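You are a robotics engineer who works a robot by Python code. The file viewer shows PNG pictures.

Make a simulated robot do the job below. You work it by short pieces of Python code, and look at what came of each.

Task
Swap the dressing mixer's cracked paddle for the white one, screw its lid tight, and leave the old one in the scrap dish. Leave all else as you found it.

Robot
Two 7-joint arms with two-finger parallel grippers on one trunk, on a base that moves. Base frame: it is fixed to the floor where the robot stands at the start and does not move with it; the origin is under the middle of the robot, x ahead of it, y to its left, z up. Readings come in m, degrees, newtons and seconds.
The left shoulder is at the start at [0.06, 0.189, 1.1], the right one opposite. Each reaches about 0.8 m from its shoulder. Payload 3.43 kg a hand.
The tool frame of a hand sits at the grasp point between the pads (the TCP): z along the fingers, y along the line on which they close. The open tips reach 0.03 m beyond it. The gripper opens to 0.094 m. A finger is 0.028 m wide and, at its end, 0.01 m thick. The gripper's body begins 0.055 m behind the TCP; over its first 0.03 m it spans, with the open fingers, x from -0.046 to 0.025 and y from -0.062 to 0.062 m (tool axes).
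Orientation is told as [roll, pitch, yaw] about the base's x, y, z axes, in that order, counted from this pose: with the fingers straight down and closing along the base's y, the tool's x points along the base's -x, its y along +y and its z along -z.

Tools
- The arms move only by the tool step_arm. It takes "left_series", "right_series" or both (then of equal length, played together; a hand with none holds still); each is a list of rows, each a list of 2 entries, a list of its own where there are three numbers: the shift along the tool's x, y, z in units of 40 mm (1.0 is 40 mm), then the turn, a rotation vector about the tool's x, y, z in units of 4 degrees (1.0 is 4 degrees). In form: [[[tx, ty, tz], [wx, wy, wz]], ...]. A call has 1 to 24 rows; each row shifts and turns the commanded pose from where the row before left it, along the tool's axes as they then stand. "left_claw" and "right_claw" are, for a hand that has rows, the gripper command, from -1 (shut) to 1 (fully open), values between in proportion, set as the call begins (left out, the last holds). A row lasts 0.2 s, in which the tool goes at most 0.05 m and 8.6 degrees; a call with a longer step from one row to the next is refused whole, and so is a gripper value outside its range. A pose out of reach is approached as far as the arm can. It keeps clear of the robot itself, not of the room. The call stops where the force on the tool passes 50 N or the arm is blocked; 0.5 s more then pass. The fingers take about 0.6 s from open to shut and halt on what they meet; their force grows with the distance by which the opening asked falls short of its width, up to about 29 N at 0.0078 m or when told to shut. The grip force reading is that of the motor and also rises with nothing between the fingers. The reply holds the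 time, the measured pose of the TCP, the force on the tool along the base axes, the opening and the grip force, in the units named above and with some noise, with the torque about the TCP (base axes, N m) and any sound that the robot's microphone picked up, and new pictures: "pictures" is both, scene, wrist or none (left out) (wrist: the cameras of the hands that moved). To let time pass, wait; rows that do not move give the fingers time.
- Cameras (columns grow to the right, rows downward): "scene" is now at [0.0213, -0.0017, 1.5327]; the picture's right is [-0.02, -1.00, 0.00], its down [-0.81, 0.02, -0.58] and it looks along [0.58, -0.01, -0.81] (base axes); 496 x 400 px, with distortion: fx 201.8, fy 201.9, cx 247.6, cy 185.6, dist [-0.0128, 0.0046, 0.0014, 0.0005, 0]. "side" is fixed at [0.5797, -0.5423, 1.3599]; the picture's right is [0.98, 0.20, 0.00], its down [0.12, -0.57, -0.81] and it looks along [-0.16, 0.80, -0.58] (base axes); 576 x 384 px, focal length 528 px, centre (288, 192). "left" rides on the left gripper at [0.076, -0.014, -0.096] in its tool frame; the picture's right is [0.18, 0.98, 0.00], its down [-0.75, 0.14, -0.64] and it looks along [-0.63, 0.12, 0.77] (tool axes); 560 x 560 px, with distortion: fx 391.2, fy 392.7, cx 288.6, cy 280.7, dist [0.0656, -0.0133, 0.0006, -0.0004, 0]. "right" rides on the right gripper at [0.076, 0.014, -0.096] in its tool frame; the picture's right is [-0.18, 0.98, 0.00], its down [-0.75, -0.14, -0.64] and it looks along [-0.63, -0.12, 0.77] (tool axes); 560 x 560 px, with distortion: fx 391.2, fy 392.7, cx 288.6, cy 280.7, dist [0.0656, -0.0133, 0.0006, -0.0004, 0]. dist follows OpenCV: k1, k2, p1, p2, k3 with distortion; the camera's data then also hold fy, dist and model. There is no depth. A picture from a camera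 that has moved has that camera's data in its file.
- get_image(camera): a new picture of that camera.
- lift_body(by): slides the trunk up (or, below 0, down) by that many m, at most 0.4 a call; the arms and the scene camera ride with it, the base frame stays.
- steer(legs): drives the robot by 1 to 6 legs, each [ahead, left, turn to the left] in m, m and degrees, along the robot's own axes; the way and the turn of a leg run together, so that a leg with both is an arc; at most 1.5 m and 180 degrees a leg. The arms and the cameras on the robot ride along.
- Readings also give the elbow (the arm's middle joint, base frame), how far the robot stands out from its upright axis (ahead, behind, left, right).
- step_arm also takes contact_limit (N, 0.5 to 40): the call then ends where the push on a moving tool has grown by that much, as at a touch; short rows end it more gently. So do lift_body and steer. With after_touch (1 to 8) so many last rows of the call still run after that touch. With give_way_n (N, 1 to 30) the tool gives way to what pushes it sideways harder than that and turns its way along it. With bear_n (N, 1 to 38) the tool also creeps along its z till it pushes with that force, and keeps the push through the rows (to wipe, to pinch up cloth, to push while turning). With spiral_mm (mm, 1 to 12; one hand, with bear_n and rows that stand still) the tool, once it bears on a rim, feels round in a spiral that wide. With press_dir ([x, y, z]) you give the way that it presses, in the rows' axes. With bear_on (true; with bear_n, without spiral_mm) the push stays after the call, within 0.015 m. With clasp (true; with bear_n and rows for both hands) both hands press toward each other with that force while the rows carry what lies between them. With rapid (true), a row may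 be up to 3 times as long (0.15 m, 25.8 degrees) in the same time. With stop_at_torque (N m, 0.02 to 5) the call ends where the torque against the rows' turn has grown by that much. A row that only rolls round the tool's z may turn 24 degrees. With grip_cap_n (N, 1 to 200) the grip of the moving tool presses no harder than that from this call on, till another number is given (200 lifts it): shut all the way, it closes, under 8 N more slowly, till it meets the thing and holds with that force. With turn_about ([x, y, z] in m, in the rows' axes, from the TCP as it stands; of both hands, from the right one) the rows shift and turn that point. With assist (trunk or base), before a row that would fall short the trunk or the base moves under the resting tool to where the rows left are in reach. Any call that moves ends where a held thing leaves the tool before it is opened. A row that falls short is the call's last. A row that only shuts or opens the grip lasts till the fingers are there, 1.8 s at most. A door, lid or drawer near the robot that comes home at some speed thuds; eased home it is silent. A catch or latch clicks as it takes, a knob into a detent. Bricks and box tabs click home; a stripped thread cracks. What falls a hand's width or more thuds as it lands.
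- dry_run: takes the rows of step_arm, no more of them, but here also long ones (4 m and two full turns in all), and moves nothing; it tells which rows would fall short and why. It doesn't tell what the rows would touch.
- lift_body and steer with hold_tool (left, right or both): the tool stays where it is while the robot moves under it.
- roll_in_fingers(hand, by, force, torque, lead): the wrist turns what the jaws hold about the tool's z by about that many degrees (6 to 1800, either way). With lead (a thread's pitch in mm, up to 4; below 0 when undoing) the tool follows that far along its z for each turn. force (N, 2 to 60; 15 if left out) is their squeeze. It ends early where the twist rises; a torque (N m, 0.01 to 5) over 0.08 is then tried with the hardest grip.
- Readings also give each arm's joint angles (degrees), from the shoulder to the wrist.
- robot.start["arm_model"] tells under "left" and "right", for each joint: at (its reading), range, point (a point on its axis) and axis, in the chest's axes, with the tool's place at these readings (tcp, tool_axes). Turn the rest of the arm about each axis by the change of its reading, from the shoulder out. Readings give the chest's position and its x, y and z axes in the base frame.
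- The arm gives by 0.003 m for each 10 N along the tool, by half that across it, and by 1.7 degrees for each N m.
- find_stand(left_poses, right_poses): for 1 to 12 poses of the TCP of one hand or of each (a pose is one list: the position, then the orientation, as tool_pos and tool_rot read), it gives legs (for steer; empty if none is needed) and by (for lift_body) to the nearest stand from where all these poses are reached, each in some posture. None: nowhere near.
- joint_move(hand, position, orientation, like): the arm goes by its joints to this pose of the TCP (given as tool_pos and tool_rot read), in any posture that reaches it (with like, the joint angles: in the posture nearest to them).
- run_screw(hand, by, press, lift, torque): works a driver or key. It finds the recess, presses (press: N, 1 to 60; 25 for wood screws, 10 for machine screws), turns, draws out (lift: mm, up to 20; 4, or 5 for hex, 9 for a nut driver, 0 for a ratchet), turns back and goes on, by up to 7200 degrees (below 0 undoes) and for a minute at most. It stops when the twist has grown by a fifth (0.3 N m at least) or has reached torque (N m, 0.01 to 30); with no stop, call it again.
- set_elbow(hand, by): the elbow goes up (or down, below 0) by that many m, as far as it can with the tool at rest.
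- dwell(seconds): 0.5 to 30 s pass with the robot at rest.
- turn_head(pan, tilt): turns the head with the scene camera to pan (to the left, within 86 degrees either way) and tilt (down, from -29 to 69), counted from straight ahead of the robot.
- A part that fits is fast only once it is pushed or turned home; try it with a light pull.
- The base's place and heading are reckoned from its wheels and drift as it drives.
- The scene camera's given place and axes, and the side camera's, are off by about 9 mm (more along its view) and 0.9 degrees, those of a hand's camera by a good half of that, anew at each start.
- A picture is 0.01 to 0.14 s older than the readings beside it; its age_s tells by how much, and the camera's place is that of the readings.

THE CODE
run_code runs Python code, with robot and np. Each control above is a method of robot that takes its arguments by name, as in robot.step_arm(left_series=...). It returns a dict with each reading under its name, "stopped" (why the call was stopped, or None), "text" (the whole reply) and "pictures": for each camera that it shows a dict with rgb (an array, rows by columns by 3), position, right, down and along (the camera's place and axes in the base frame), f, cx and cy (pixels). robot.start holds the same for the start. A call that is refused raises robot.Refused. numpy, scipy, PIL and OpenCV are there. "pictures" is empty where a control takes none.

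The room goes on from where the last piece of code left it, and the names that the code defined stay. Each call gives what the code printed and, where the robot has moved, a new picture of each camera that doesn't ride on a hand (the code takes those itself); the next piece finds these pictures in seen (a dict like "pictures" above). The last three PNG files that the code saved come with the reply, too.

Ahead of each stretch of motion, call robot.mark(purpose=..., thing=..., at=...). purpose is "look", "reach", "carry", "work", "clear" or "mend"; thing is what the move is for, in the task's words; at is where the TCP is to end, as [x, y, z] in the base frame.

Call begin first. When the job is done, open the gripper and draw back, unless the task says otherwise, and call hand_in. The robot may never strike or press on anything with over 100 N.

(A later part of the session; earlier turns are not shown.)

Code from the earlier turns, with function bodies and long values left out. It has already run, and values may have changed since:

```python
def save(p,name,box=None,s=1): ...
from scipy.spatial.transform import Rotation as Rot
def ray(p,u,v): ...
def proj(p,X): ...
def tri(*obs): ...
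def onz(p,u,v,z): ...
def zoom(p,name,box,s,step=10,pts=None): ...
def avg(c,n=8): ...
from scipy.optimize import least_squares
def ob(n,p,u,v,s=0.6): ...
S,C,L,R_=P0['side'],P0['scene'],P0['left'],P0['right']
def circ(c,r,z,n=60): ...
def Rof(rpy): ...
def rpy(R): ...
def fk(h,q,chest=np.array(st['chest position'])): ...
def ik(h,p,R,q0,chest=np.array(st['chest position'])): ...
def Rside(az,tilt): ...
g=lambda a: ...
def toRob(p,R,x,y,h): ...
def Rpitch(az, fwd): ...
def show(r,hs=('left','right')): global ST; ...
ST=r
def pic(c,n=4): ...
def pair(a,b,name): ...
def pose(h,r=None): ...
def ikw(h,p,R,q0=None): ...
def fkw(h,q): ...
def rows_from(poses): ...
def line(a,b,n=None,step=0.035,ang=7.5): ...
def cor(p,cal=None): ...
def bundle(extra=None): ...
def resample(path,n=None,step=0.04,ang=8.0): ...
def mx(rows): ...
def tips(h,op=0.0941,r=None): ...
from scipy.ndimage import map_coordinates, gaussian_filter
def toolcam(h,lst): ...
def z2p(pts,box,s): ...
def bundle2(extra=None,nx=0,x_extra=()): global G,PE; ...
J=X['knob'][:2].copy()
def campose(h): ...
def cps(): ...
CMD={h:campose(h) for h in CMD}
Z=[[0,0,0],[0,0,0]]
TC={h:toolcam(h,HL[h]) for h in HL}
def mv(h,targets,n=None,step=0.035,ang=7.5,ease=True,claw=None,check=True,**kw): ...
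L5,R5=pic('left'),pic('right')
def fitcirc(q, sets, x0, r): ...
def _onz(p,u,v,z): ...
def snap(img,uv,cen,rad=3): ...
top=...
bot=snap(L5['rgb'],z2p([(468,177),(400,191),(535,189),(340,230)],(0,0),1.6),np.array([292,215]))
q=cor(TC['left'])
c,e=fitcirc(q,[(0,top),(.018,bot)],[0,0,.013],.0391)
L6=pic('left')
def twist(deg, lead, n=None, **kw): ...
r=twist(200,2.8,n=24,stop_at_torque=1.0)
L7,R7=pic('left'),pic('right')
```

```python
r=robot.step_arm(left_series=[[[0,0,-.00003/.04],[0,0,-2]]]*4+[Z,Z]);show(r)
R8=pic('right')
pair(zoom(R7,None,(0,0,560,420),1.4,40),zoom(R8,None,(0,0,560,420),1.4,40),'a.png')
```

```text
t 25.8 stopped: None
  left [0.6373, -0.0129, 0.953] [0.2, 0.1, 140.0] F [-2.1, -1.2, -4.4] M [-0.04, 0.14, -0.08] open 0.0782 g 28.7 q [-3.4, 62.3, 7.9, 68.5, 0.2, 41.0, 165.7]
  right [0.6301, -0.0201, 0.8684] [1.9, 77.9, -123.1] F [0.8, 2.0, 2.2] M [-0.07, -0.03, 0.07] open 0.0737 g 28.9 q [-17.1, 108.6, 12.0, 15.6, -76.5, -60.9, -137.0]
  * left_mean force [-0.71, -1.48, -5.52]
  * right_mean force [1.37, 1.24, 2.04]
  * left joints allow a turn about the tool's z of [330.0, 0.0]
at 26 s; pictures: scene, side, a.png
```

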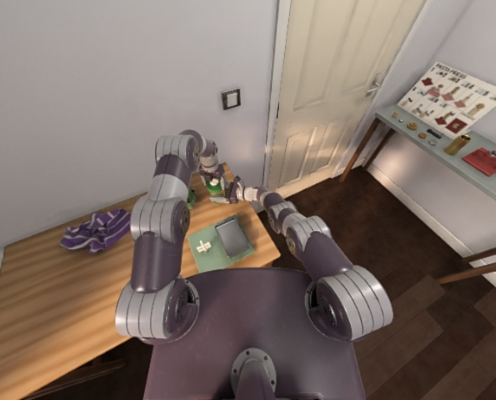

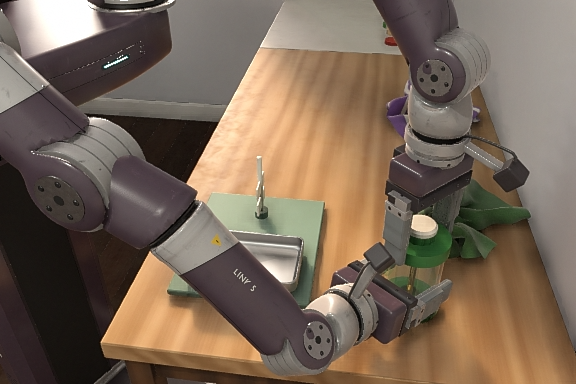

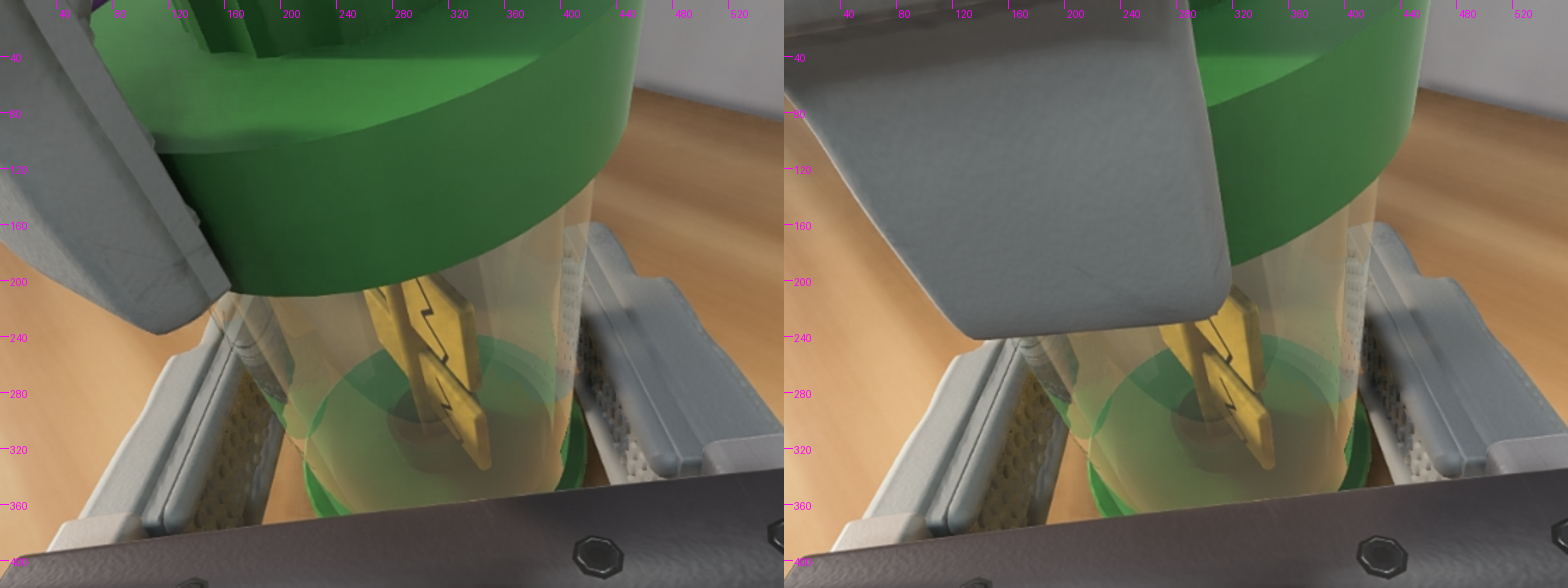

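```python
robot.mark(purpose='work',thing='mixer lid',at=[.6362,-.0125,.953])
rows=[Z,Z]+[[[0,0,.0015/9/.04],[0,0,23.3/4]]]*9
try:
    r=robot.step_arm(left_series=rows,left_claw=0.92)
except robot.Refused as e:
    print(e)
    rows=[Z,[[0,0,.0015/.04],[0,0,0]]]+[[[0,0,0],[0,0,23.3/4]]]*9
    r=robot.step_arm(left_series=rows,left_claw=0.92)
show(r)
def lidfit(img,c0,angs_top=None,angs_bot=None,rad=5):
    q=cor(TC['left']);c=np.array(c0,float)
    at=np.radians(angs_top if angs_top is not None else [-50,-30,-10,10,30,50,120,135,145,215,225,240]);ab=np.radians(angs_bot if angs_bot is not None else [-40,-20,0,20,40])
    for it in range(3):
        P_=lambda a,z:proj(q,np.stack([c[0]+.0391*np.cos(a),c[1]+.0391*np.sin(a),np.full(len(a),z)],1))
        top=snap(img,P_(at,c[2]),proj(q,c)[0],rad);bot=snap(img,P_(ab,c[2]+.018),proj(q,c+[0,0,.018])[0],rad)
        c,e=fitcirc(q,[(0,top),(.018,bot)],c,.0391);rad=2.5
    return c,e
L9=pic('left');print('first grip',lidfit(L6['rgb'],[0,0,.014]),'now',lidfit(L9['rgb'],[0,0,.014]))
zoom(L9,'a.png',(100,0,480,380),1.6,40)
```

```text
t 30.1 stopped: None
  left [0.637, -0.0132, 0.9521] [0.0, -0.3, -69.7] F [0.2, 0.1, 0.8] M [-0.03, 0.03, 0.01] open 0.0905 g 0.2 q [-3.5, 61.3, 10.5, 66.7, 0.1, 41.2, -43.8]
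  right [0.6295, -0.0204, 0.8676] [0.9, 77.9, -123.9] F [-0.5, 0.1, 0.3] M [0.01, -0.03, 0.0] open 0.0737 g 28.8 q [-17.0, 108.7, 12.0, 15.6, -76.4, -61.0, -137.0]
  * left joints allow a turn about the tool's z of [130.0, -210.0]
first grip (array([ 0.0008, -0.0002,  0.0134]), np.float64(0.23)) now (array([ 0.0004, -0.0006,  0.0144]), np.float64(0.12))
at 30 s; pictures: scene, side, a.png
```

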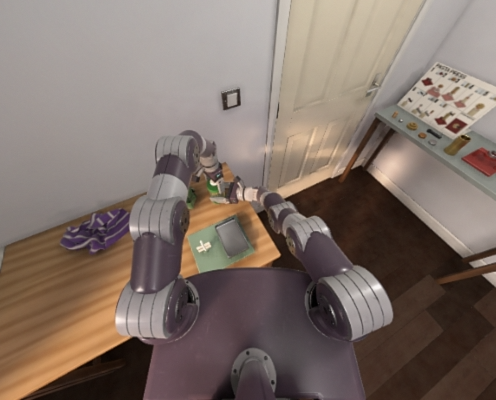

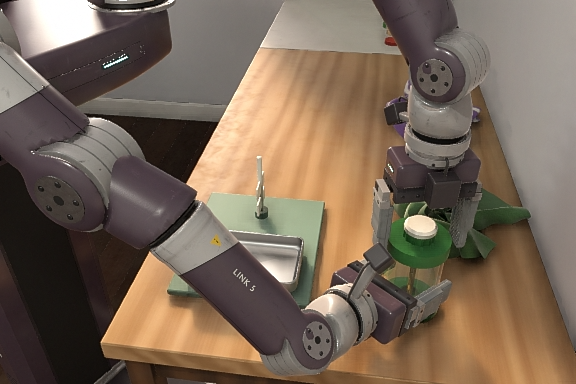

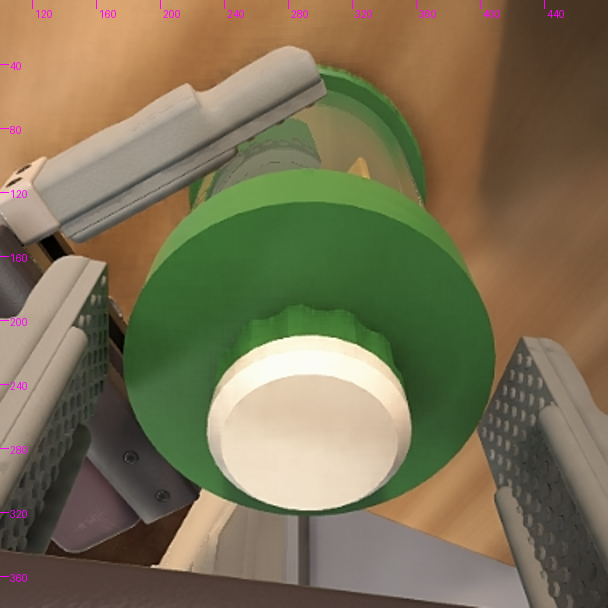

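```python
r=robot.step_arm(left_series=[[[.0002/.04,-.0004/.04,0],[0,0,0]],Z,Z],left_claw=-1);show(r,['left'])
rows=[[[0,0,-.0004/.04],[0,0,-2]]]*2+[[[0,0,-.00007/.04],[0,0,-2]]]*7+[Z,Z]
r=robot.step_arm(left_series=rows);show(r)
R8=pic('right');zoom(R8,'a.png',(0,0,560,420),1.4,40)
```

```text
t 31.1 stopped: None
  left [0.6357, -0.0121, 0.9528] [0.0, -0.2, -69.7] F [0.7, -0.9, -0.6] M [0.01, 0.1, 0.04] open 0.0779 g 28.6 q [-3.5, 61.2, 10.5, 66.8, 0.1, 41.2, -43.8]
  * left_mean force [0.27, -0.9, 0.32]
  * right_mean force [-0.85, 0.75, 0.04]
  * left joints allow a turn about the tool's z of [130.0, -210.0]
t 33.7 stopped: None
  left [0.635, -0.0133, 0.9538] [0.0, -0.1, 2.0] F [0.4, 1.4, -0.2] M [0.02, -0.01, -0.02] open 0.0779 g 28.9 q [-3.6, 60.8, 11.3, 66.3, -0.2, 41.4, 28.2]
  right [0.6296, -0.0206, 0.8678] [1.0, 77.9, -123.9] F [0.5, -0.2, -1.1] M [-0.03, -0.06, -0.01] open 0.0737 g 28.9 q [-17.0, 108.7, 12.0, 15.6, -76.4, -61.0, -137.0]
  * left_mean force [0.17, 0.4, -0.16]
  * right_mean force [-0.27, -0.35, 0.22]
  * left joints allow a turn about the tool's z of [200.0, -140.0]
at 34 s; pictures: scene, side, a.png
```

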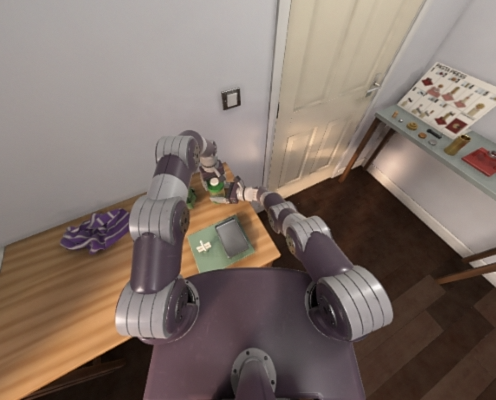

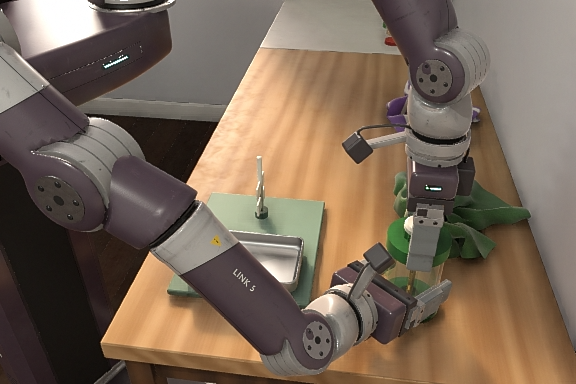

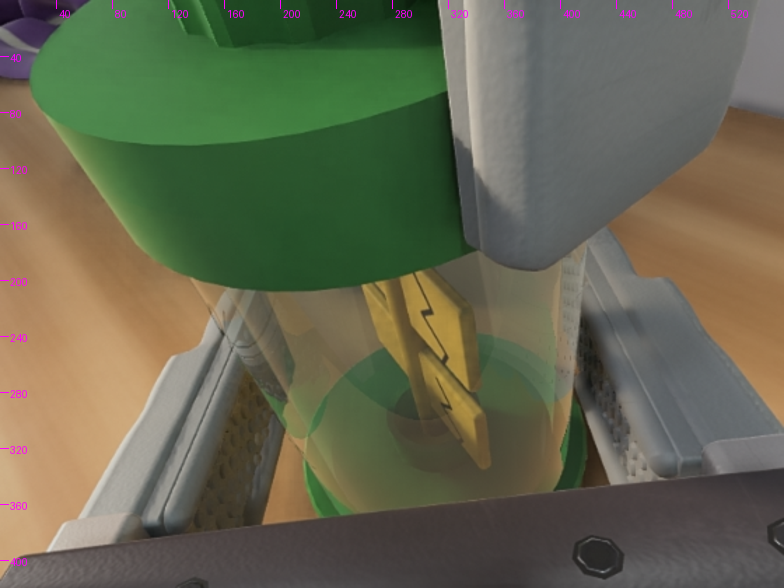

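```python
LIDOFF=pose('left');CMD['left']=pose('left')
robot.mark(purpose='carry',thing='mixer lid',at=[.635,-.0133,.995])
r=mv('left',[(LIDOFF[0]+[0,0,.04],LIDOFF[1])],step=.006,ease=False,contact_limit=5);show(r,['right'])
L9,R9=pic('left'),pic('right')
pair(zoom(L9,None,(100,0,480,380),1.6,40),zoom(R9,None,(0,0,560,420),1.6,40),'a.png');print(lidfit(L9['rgb'],[0,0,.014]))
```

```text
t 34.6 stopped: stopped in row 2 (left hand): the force on the tool changed by as much as was asked; the commanded pose now lies on the row's line, as far along as the tool got
  left [0.6354, -0.0128, 0.9541] [-0.1, -0.1, 2.0] F [-1.1, -0.3, -0.9] M [0.0, 0.06, -0.01] open 0.0779 g 29.0 q [-3.5, 60.7, 11.3, 66.3, 0.0, 41.4, 27.9]
  * left joints allow a turn about the tool's z of [200.0, -140.0]
  * stopped in row 2 (left hand) the force on the tool changed by as much as was asked; the commanded pose now lies on the row's line, as far along as the tool got
t 34.6 stopped: stopped in row 2 (left hand): the force on the tool changed by as much as was asked; the commanded pose now lies on the row's line, as far along as the tool got
  right [0.6306, -0.0214, 0.8677] [1.9, 78.0, -123.1] F [-0.1, 0.9, -0.6] M [-0.01, 0.03, -0.03] open 0.0737 g 29.1 q [-17.1, 108.8, 11.9, 15.5, -76.4, -60.9, -137.1]
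  * left joints allow a turn about the tool's z of [200.0, -140.0]
  * stopped in row 2 (left hand) the force on the tool changed by as much as was asked; the commanded pose now lies on the row's line, as far along as the tool got
(array([ 0.0007, -0.0001,  0.0135]), np.float64(0.55))
at 35 s; pictures: scene, side, a.png
```

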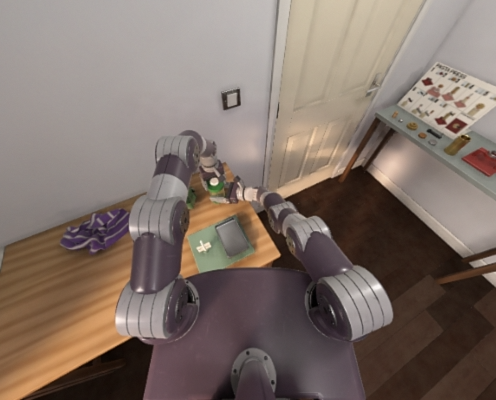

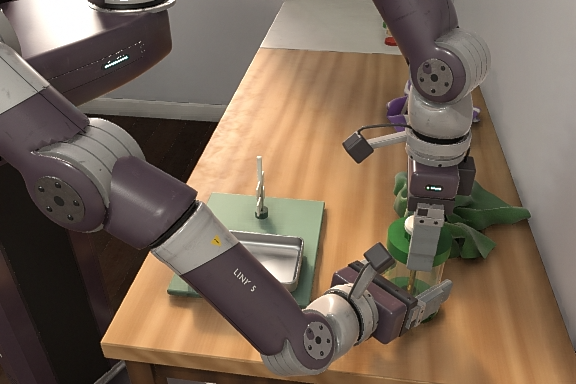

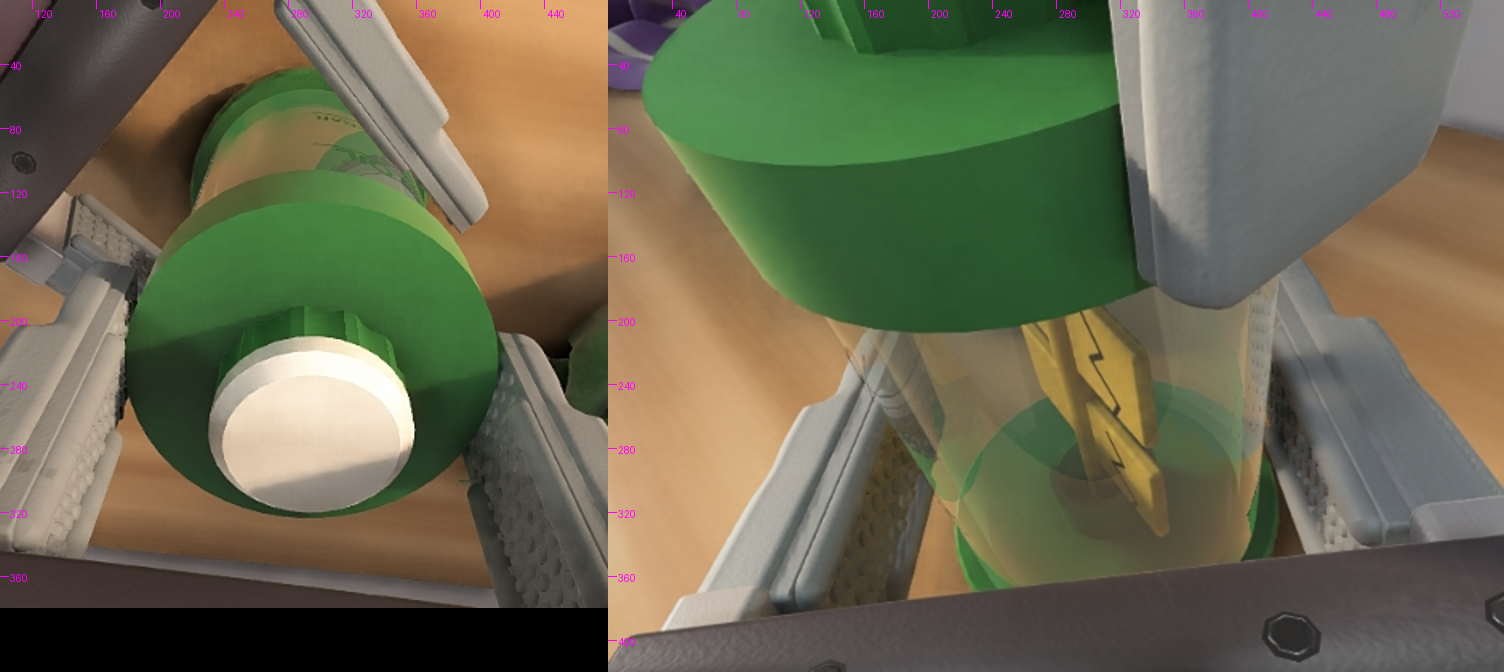

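```python
robot.mark(purpose='work',thing='mixer lid',at=[.6354,-.0128,.957])
rows=[[[0,0,-.001/.04],[0,0,-2]]]*2+[[[0,0,-.00009/.04],[0,0,-2]]]*7+[Z,Z]
r=robot.step_arm(left_series=rows);show(r)
if r['left_mean force'][2]<-1.5:
    rows=[[[0,0,-.00009/.04],[0,0,-2.1]]]*8+[Z,Z]
    r=robot.step_arm(left_series=rows);show(r)
R9=pic('right');zoom(R9,'a.png',(0,0,560,420),1.4,40)
```

```text
t 36.9 stopped: None
  left [0.6362, -0.0125, 0.9553] [-0.2, -0.1, 74.1] F [0.5, 0.5, -5.0] M [0.05, -0.07, -0.04] open 0.0779 g 29.0 q [-3.7, 60.1, 12.1, 66.0, -0.2, 41.5, 100.5]
  right [0.6304, -0.0215, 0.8691] [2.0, 78.1, -123.0] F [0.5, -0.2, 2.9] M [0.07, -0.03, 0.01] open 0.0737 g 28.3 q [-17.0, 108.7, 11.9, 15.5, -76.4, -61.2, -137.1]
  * left_mean force [1.09, 1.11, -5.23]
  * right_mean force [-0.85, -0.57, 1.59]
  * left joints allow a turn about the tool's z of [270.0, -70.0]
t 39.3 stopped: None
  left [0.6359, -0.0124, 0.9558] [-0.2, 0.4, 141.4] F [0.8, -1.0, -6.1] M [0.03, -0.04, 0.01] open 0.0779 g 29.1 q [-3.6, 59.5, 12.8, 65.8, -0.2, 41.2, 167.5]
  right [0.6307, -0.021, 0.869] [2.8, 78.1, -122.0] F [-0.9, 1.7, 2.3] M [-0.05, -0.08, 0.07] open 0.0737 g 29.2 q [-17.0, 108.6, 12.1, 15.4, -76.4, -61.1, -137.2]
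  * left_mean force [1.71, -0.59, -5.67]
  * right_mean force [-2.06, 0.64, 2.3]
  * left joints allow a turn about the tool's z of [340.0, 0.0]
at 39 s; pictures: scene, side, a.png
```

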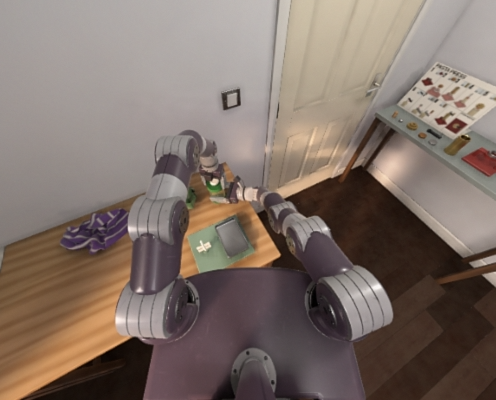

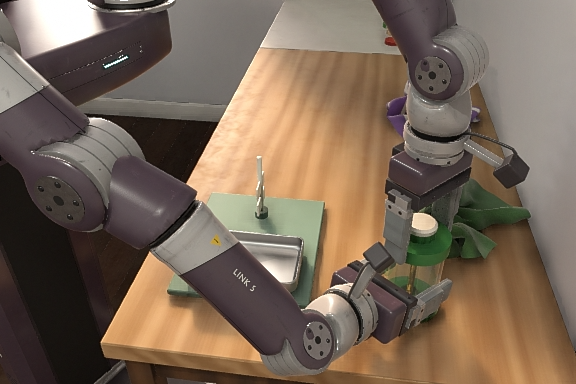

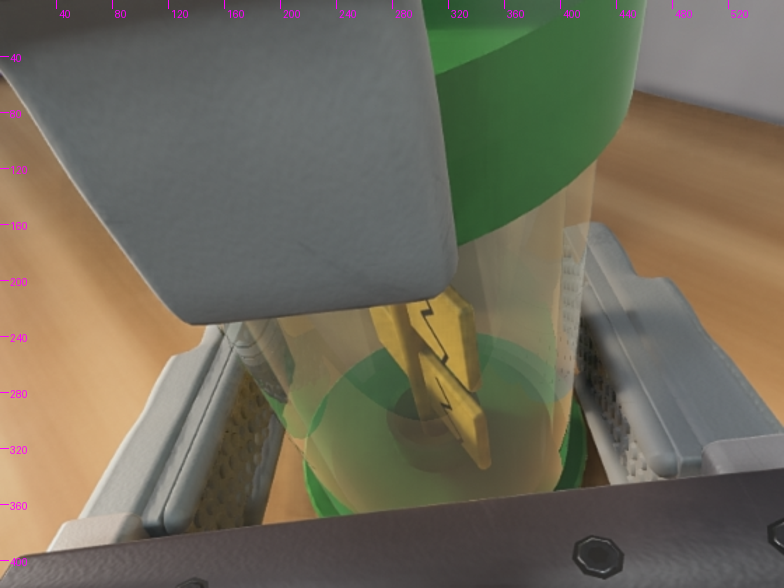

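```python
rows=[Z,Z]+[[[0,0,.0015/12/.04],[0,0,23.3/4]]]*12
r=robot.step_arm(left_series=rows,left_claw=0.92);show(r,['left'])
L9=pic('left');c,e=lidfit(L9['rgb'],[0,0,.014]);print(c,e)
assert e<.6 and np.abs(c[:2]).max()<.003
r=robot.step_arm(left_series=[[[(c[0]-.0002)/.04,(c[1]+.0002)/.04,(c[2]-.0145)/.04],[0,0,0]],Z,Z],left_claw=-1);show(r,['left'])
tot=539
rows=[[[0,0,-.0011/.04],[0,0,-2]]]*2+[[[0,0,-.00009/.04],[0,0,-2]]]*10+[Z,Z]
r=robot.step_arm(left_series=rows);show(r,['left']);tot+=96
if r['left_mean force'][2]<-1.5:
    r=robot.step_arm(left_series=[[[0,0,-.00009/.04],[0,0,-2]]]*13+[Z,Z]);show(r,['left']);tot+=104
print(tot)
R9=pic('right');zoom(R9,'a.png',(0,0,560,420),1.4,40)
```

```text
t 44.4 stopped: None
  left [0.6348, -0.0126, 0.9555] [0.4, 0.0, -138.0] F [-0.6, -0.2, 0.1] M [0.03, 0.0, -0.03] open 0.0901 g 0.1 q [-3.5, 58.6, 15.0, 64.4, 0.0, 41.5, -112.1]
  * left joints allow a turn about the tool's z of [60.0, -280.0]
[0.0014 0.0001 0.0135] 0.18
t 45.1 stopped: None
  left [0.6357, -0.0124, 0.956] [0.1, 0.1, -137.9] F [-0.9, -0.7, -0.2] M [-0.16, 0.06, 0.0] open 0.0778 g 29.3 q [-3.5, 58.9, 14.8, 63.9, -0.1, 42.1, -112.0]
  * left_mean force [-0.4, -0.98, 0.34]
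  * right_mean force [0.11, 0.79, 0.02]
  * left joints allow a turn about the tool's z of [60.0, -280.0]
t 48.0 stopped: None
  left [0.6353, -0.0131, 0.9597] [0.1, -0.1, -41.9] F [-0.6, 0.4, -0.3] M [-0.02, 0.01, -0.01] open 0.0778 g 28.6 q [-3.6, 58.2, 15.3, 63.7, -0.2, 42.5, -15.9]
  * left_mean force [-0.12, 0.08, -0.56]
  * right_mean force [-0.17, -0.35, 0.12]
  * left joints allow a turn about the tool's z of [150.0, -180.0]
635
at 48 s; pictures: scene, side, a.png
```

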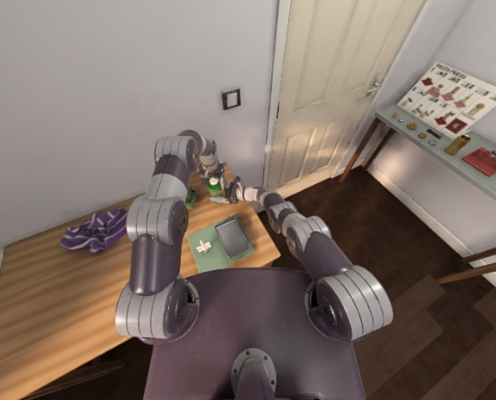

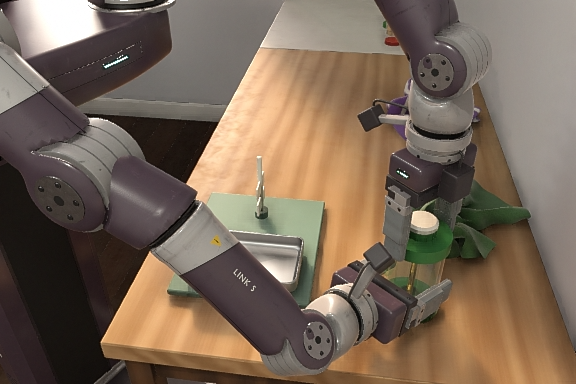

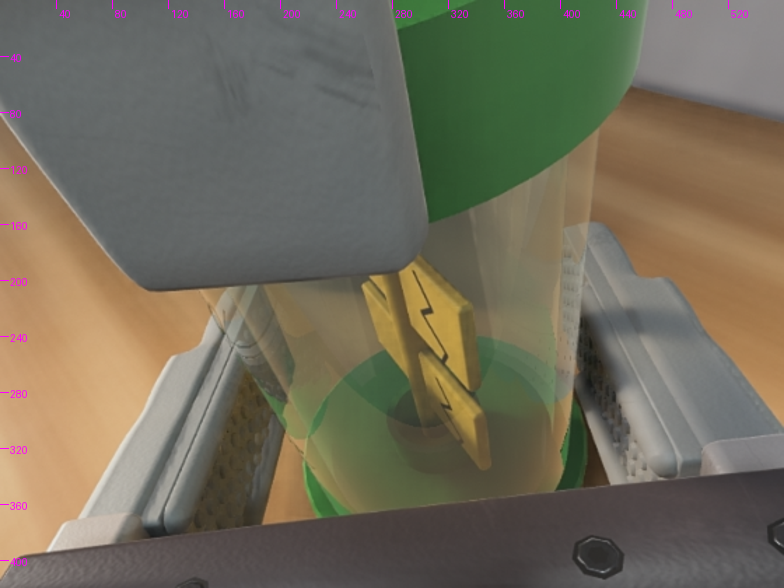

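```python
LIDOFF=pose('left');CMD['left']=pose('left')
robot.mark(purpose='carry',thing='mixer lid',at=[.6353,-.0131,1.0])
r=mv('left',[(LIDOFF[0]+[0,0,.04],LIDOFF[1])],step=.006,ease=False,contact_limit=5)
L9,R9=pic('left'),pic('right');r9=r
pair(zoom(L9,None,(100,0,480,380),1.6,40),zoom(R9,None,(0,0,560,420),1.6,40),'a.png');print(lidfit(L9['rgb'],[0,0,.014]))
```

```text
t 50.1 stopped: None
  left [0.6363, -0.0123, 1.0001] [0.1, -0.1, -42.1] F [-0.8, -0.1, 0.2] M [0.02, -0.03, 0.01] open 0.0778 g 29.0 q [-3.5, 53.2, 14.5, 66.1, -0.2, 45.9, -16.1]
  * left joints allow a turn about the tool's z of [150.0, -180.0]
(array([ 0.0009, -0.0002,  0.0135]), np.float64(0.13))
at 50 s; pictures: scene, side, a.png
```

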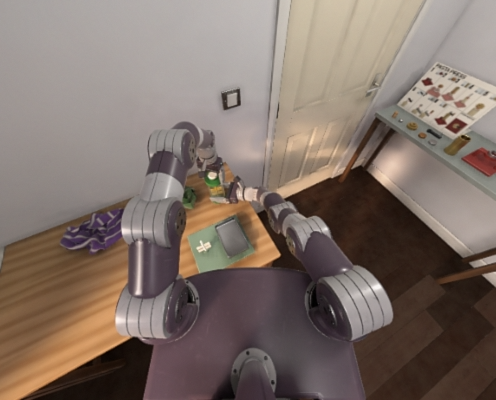

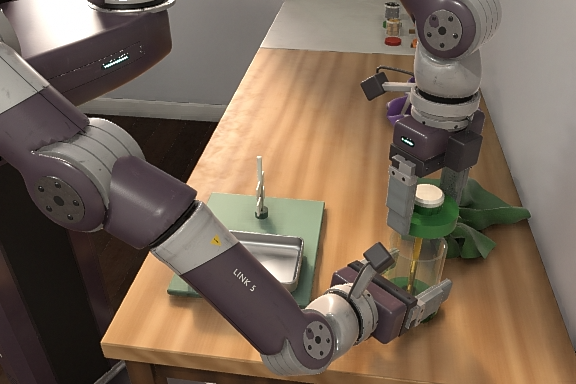

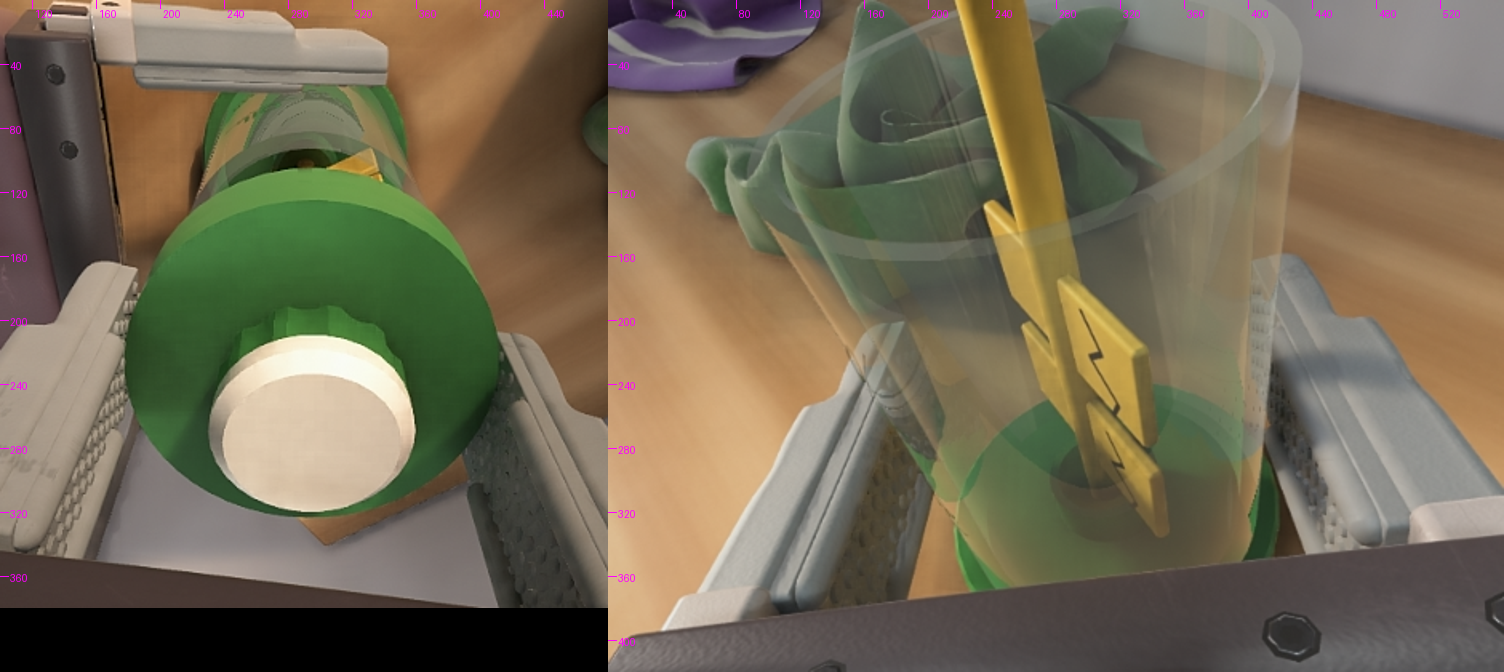

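```python
def bez(ps,Ra,Rb,n=40,rot=lambda t:t):
    ps=np.array(ps,float);w=Rot.from_matrix(Ra.T@Rb).as_rotvec();out=[]
    for t in np.linspace(0,1,n+1)[1:]:
        q=ps.copy()
        while len(q)>1: q=q[:-1]*(1-t)+q[1:]*t
        out.append((q[0],Ra@Rot.from_rotvec(w*rot(t)).as_matrix()))
    return out
CMD['left']=pose('left');p0,Ra=CMD['left']
PARK=np.array([.535,.24]);Rp=Rof([0,0,-10])
robot.mark(purpose='carry',thing='mixer lid',at=[*PARK,.8535])
r=mv('left',bez([p0,[.58,.08,1.01],[*PARK,1.0],[*PARK,.866]],Ra,Rp),step=.038)
r=mv('left',[([*PARK,.848],Rp)],step=.003,ease=False,contact_limit=3)
L10,R10,S10=pic('left'),pic('right'),pic('side');S10['old']=True
pair(zoom(L10,None,(0,0,560,420),1.4,40),zoom(S10,None,(350,200,480,330),6,10),'a.png')
```

```text
t 53.4 stopped: None
  left [0.5349, 0.2396, 0.8646] [-0.2, -0.2, -10.3] F [-0.6, -0.9, -0.6] M [-0.01, -0.01, -0.01] open 0.0778 g 29.2 q [27.4, 50.3, 31.9, 89.5, 2.0, 8.0, -17.3]
  * left joints allow a turn about the tool's z of [160.0, -180.0]
t 55.2 stopped: stopped in row 7 (left hand): the force on the tool changed by as much as was asked; the commanded pose now lies on the row's line, as far along as the tool got
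  left [0.5356, 0.2398, 0.8548] [-0.2, -0.2, -10.3] F [0.0, -1.0, 0.3] M [0.08, -0.01, 0.0] open 0.0778 g 28.3 q [27.4, 52.4, 32.1, 88.0, 1.7, 7.3, -17.0]
  * left joints allow a turn about the tool's z of [160.0, -190.0]
  * stopped in row 7 (left hand) the force on the tool changed by as much as was asked; the commanded pose now lies on the row's line, as far along as the tool got
at 55 s; pictures: scene, side, a.png
```

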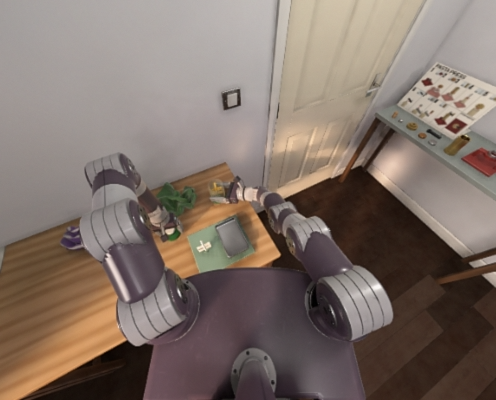

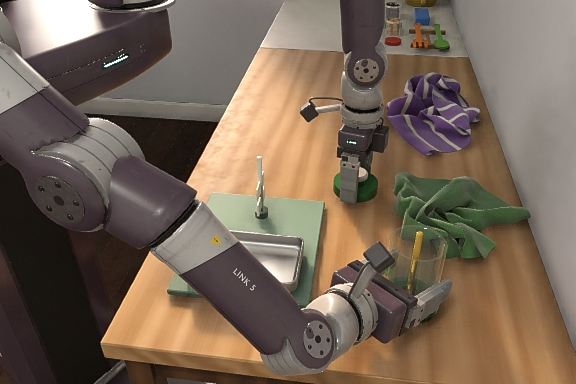

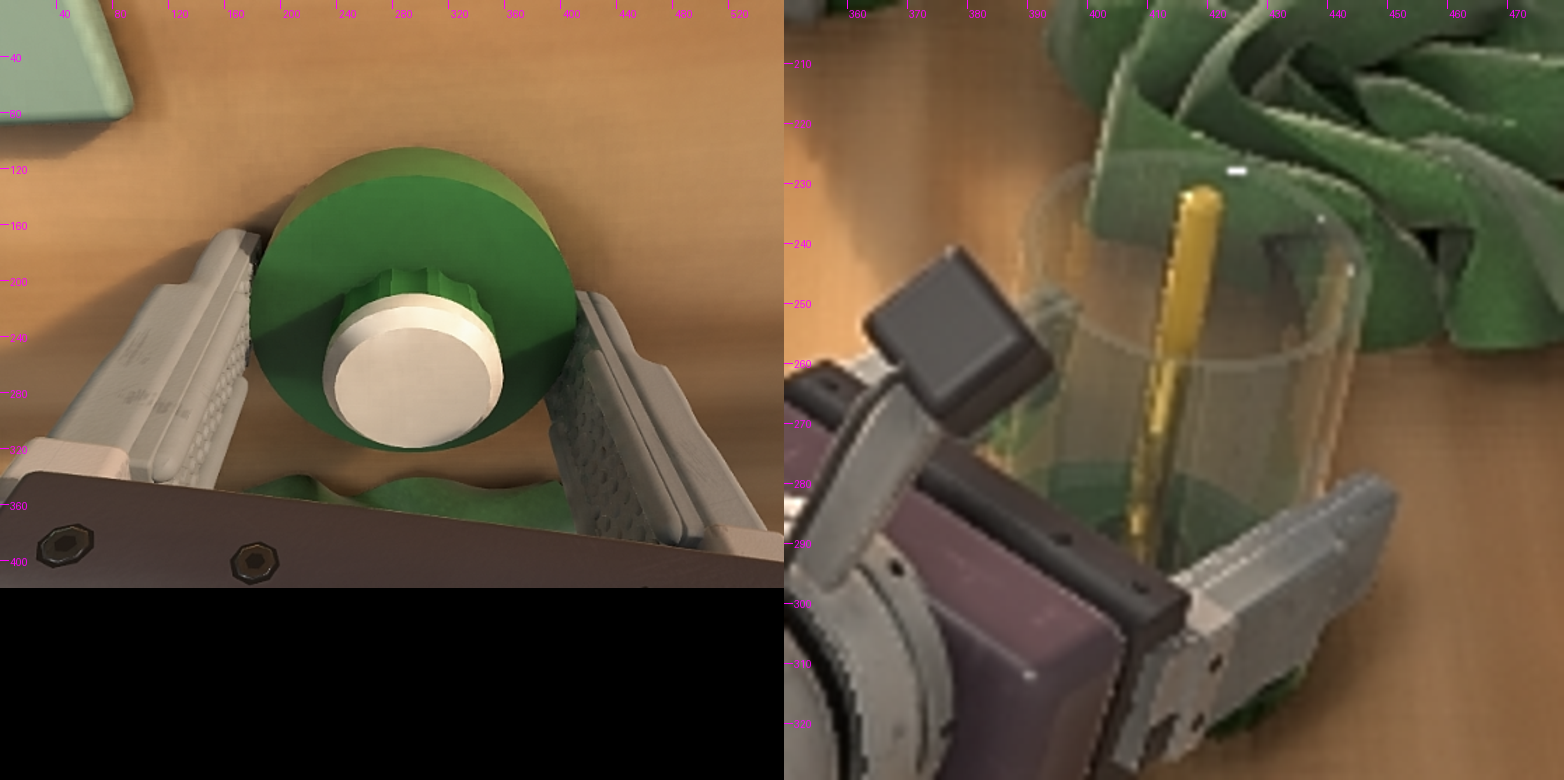

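```python
LIDPARK=pose('left')
def on_axis(p,u,v,c):
    o,d=ray(p,u,v);t=np.dot(np.array(c)-o[:2],d[:2])/np.dot(d[:2],d[:2]);return (o+d*t).round(4)
print('old top',on_axis(cor(S10),418.7,232,J))
print('rim',fitcirc(cor(S10),[(0,z2p([(236,245),(290,172),(390,150),(520,185),(585,265),(545,335),(440,365),(320,338)],(350,200),6))],[*J,.93],.0365))
q=cor(R10)
rimo=z2p([(152,185),(200,238),(310,260),(450,242),(570,190),(660,120),(693,55)],(0,0),1.6)
cR,e=fitcirc(q,[(0,rimo)],[*J,.93],.0365);print('rim right',cR,e)
print('blade root',on_axis(q,283,175,cR[:2]))
for z in (.895,.9):print(onz(q,332,219,z),onz(q,239,127,z))
zoom(R10,'a.png',(60,0,480,400),2.6,20,pts=proj(q,np.vstack([circ(cR,.0365,cR[2]),circ(cR,.013,.838),circ(cR,.013,.828)])))
zoom(S10,'b.png',(240,148,280,222),12,5)
```

```text
old top [ 0.6348 -0.0137  0.944 ]
rim (array([0.6382, 0.0109, 0.9082]), np.float64(1.29))
rim right [ 0.6367 -0.0101  0.9245] 0.37
blade root [ 0.637  -0.0102  0.8928]
[ 0.6335 -0.036   0.895 ] [0.6406 0.0184 0.895 ]
[ 0.6304 -0.0403  0.9   ] [0.637 0.01  0.9  ]
at 55 s; pictures: a.png, b.png
```

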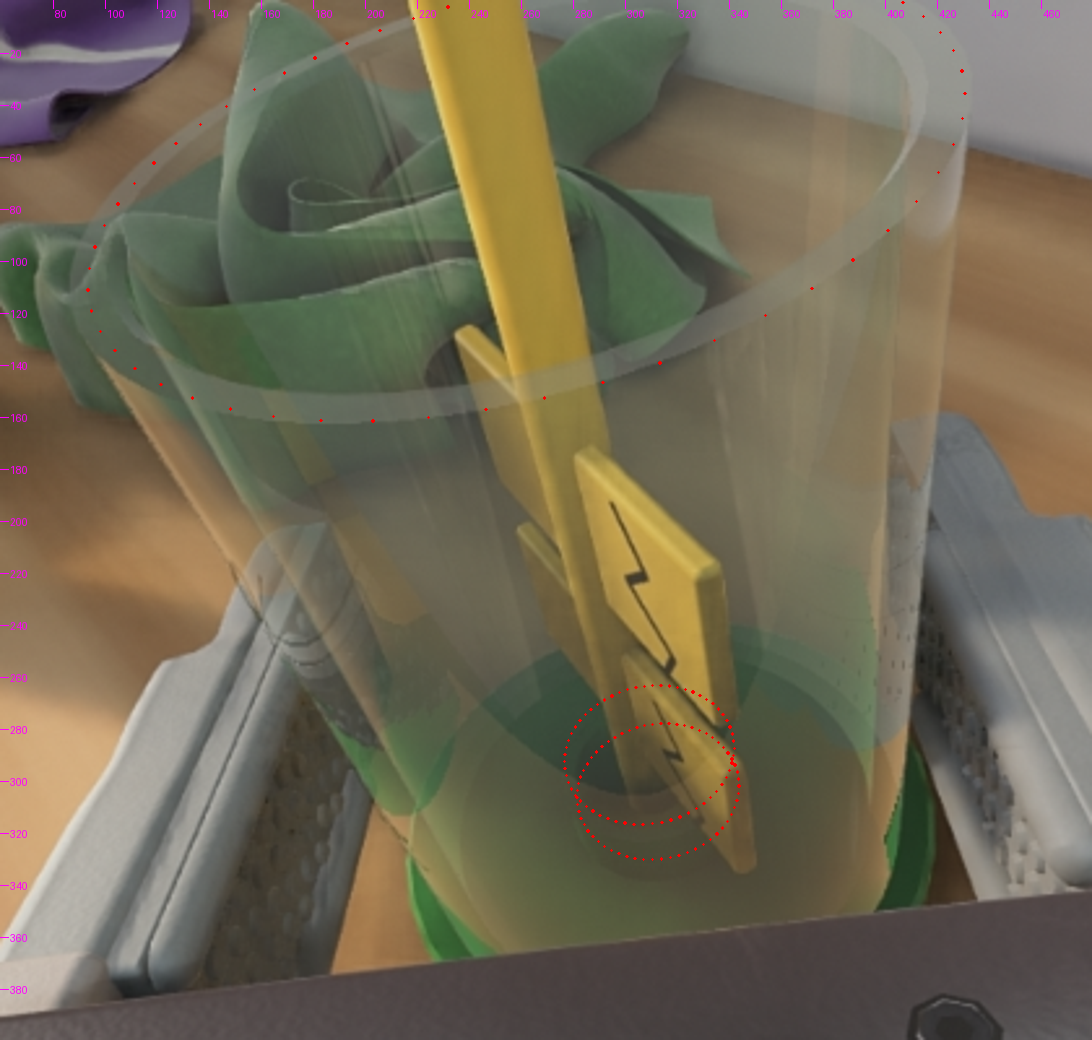

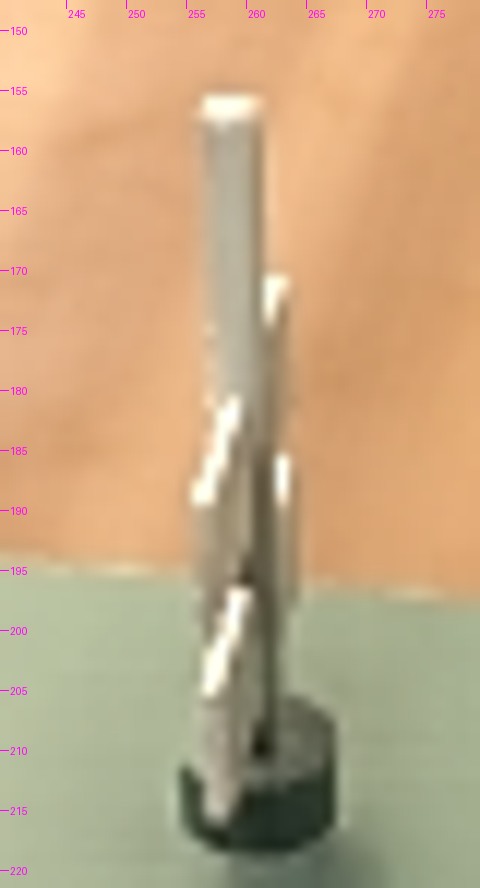

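```python
def intool(p,h,r):
    a,R=pose(h,r);q=dict(cor(p));q['position']=R.T@(q['position']-a)
    for k in('right','down','along'): q[k]=R.T@q[k]
    return q
cb,e=tri((intool(S,'right',robot.start),28,83),(intool(S10,'right',ST),379,255));a,R=pose('right');print('cam box',cb,e,a+R@cb)
Jr=np.array([.6355,-.0127])
Ro=Rpitch(-7,45);gt=np.array([.002,0,.019]);po=np.r_[Jr,.932]-Ro@gt;print(po)
print('body corners',[ (po+Ro@[.025,-.053,z]).round(3) for z in(-.055,-.095)])
popre=po+[-.012,.0015,.04]
CMD['left']=pose('left');p0,Ra=CMD['left']
up=p0+[0,0,.055]
path=[CMD['left']]*3+resample([CMD['left'],(up,Ra)],2)[1:]
rows1=rows_from(path)
path2=resample([(up,Ra)]+bez([up,up+[0,0,.11],popre+[-.04,.06,.06],popre],Ra,Ro),step=.035)
l=line(path2[-2],path2[-1],4);path2=path2[:-1]+l[3:]
rows2=rows_from(path2)
d=robot.dry_run(left_series=rows1+rows2);print(d['text'],mx(rows2))
print([ (p+R@[.09,-.014,-.11]).round(3).tolist() for p,R in path2])
assert d['text'].startswith('every')
robot.mark(purpose='clear',thing='mixer lid',at=up.tolist())
r=robot.step_arm(left_series=rows1,left_claw=1)
robot.mark(purpose='reach',thing='cracked paddle',at=po.tolist())
r=robot.step_arm(left_series=rows2,left_claw=-0.45);show(r,['left']);CMD['left']=path2[-1]
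L11=pic('left');r11=r
def wcam(h,r=None):
    a,R=pose(h,r);q=dict(cor(TC[h]));q['position']=a+R@q['position']
    for k in('right','down','along'): q[k]=R@q[k]
    return q
zoom(L11,'a.png',(100,0,480,380),2.6,20,pts=proj(wcam('left'),np.vstack([circ(Jr,.0365,.927),circ(Jr,.004,.942,12)])))
```

```text
cam box [ 0.0863  0.0187 -0.1137] [0.003, 0.003] [ 0.5905 -0.1066  0.9765]
[ 0.6236 -0.0112  0.9468]
body corners [array([ 0.561, -0.057,  0.968]), array([ 0.533, -0.053,  0.996])]
every row is in reach (np.float64(0.0323), np.float64(4.86), 11)
[[0.444, 0.243, 1.02], [0.437, 0.237, 1.043], [0.432, 0.221, 1.062], [0.43, 0.197, 1.073], [0.431, 0.17, 1.079], [0.433, 0.14, 1.079], [0.437, 0.109, 1.074], [0.442, 0.078, 1.065], [0.449, 0.047, 1.051], [0.458, 0.018, 1.03], [0.467, -0.0, 1.008], [0.469, -0.006, 1.001]]
t 60.1 stopped: None
  left [0.6124, -0.0083, 0.985] [0.6, -44.8, -7.0] F [0.0, -0.2, -0.3] M [0.01, -0.02, -0.01] open 0.026 g 0.0 q [-12.5, 27.3, 53.9, 80.3, 43.0, -29.8, -18.3]
  * left joints allow a turn about the tool's z of [160.0, -220.0]
at 60 s; pictures: scene, side, a.png
```

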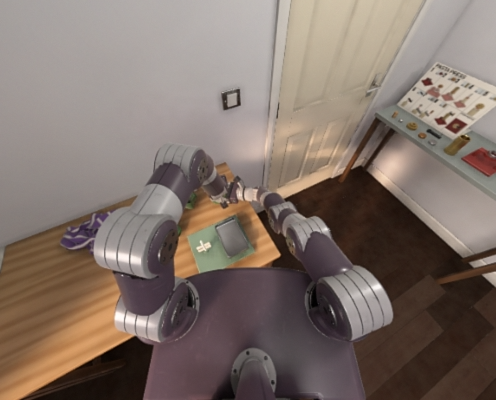

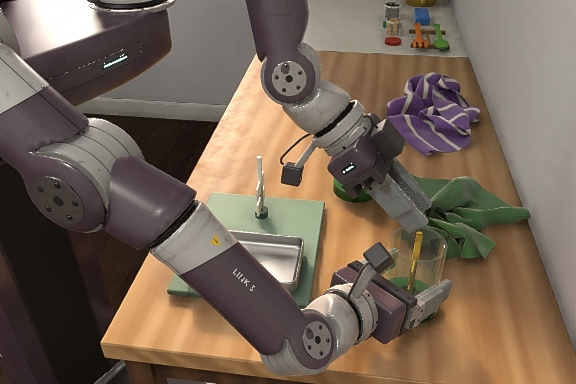

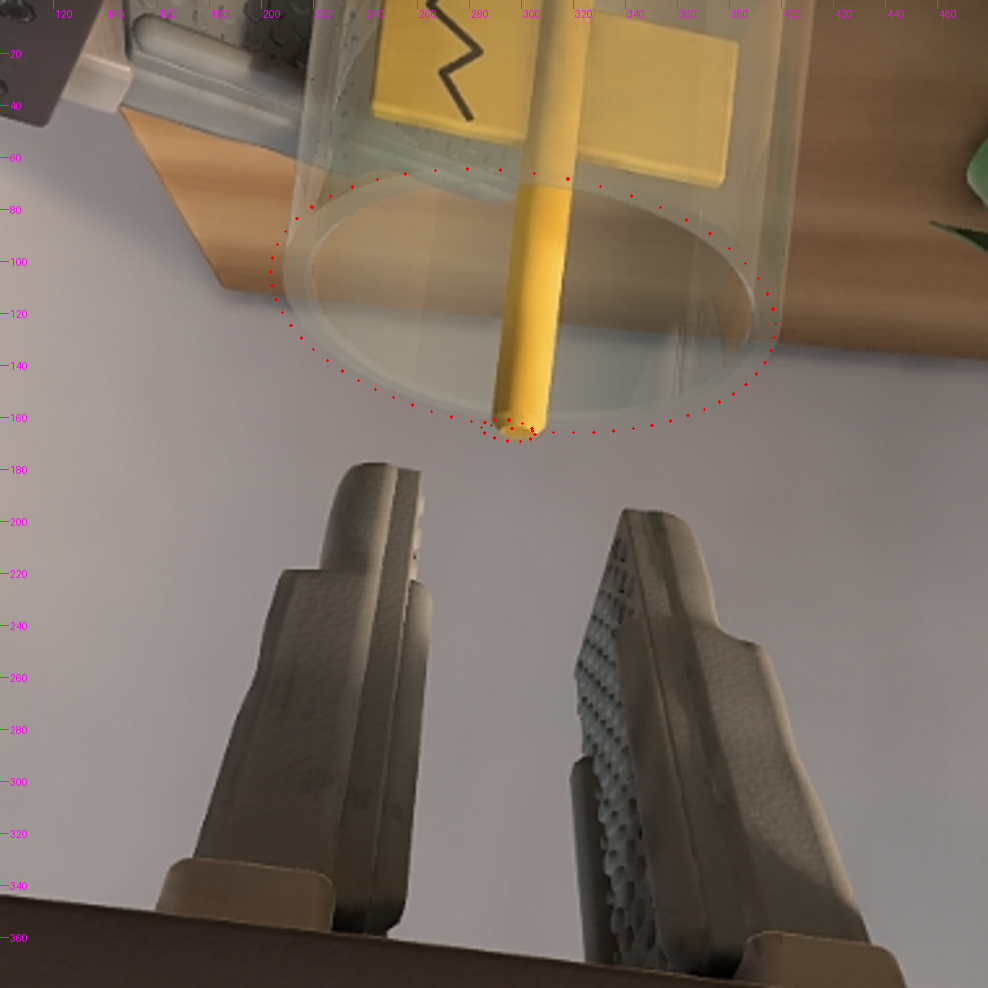

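```python
t=on_axis(wcam('left'),298.5,165.5,Jr);print(t)
po=np.r_[t[:2],.932]-Ro@gt
CMD['left']=pose('left')
robot.mark(purpose='reach',thing='cracked paddle',at=po.tolist())
r=mv('left',[(po+[0,0,.012],Ro),(po,Ro)],step=.012,claw=-0.53,contact_limit=6)
assert not r['stopped']
r=robot.step_arm(left_series=[Z],left_claw=-1,grip_cap_n=20);show(r)
L12,R12=pic('left'),pic('right');OLDG=pose('left')
pair(zoom(L12,None,(100,0,480,380),1.8,40),zoom(R12,None,(0,0,560,420),1.6,40),'a.png')
```

```text
[ 0.6355 -0.0113  0.9419]
t 62.1 stopped: None
  left [0.6237, -0.0103, 0.9458] [-0.3, -44.9, -6.9] F [0.3, -0.6, 0.7] M [0.01, 0.01, -0.01] open 0.0222 g 0.1 q [-11.3, 35.2, 54.9, 72.8, 38.4, -30.5, -14.6]
  * left joints allow a turn about the tool's z of [160.0, -220.0]
t 62.9 stopped: None
  left [0.6251, -0.0102, 0.9456] [-0.7, -45.2, -6.6] F [-0.4, -0.3, -0.2] M [0.01, 0.07, 0.0] open 0.0068 g 19.5 q [-11.3, 35.1, 55.3, 72.7, 37.7, -30.9, -13.8]
  right [0.6299, -0.0215, 0.8687] [2.4, 78.0, -122.6] F [0.6, -0.3, -0.2] M [-0.03, -0.03, -0.02] open 0.0734 g 28.4 q [-17.0, 109.3, 11.3, 15.3, -76.5, -61.0, -136.9]
  * left_mean force [-0.27, 0.03, 0.25]
  * right_mean force [0.28, 0.24, -0.15]
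  * left joints allow a turn about the tool's z of [160.0, -220.0]
at 63 s; pictures: scene, side, a.png
```

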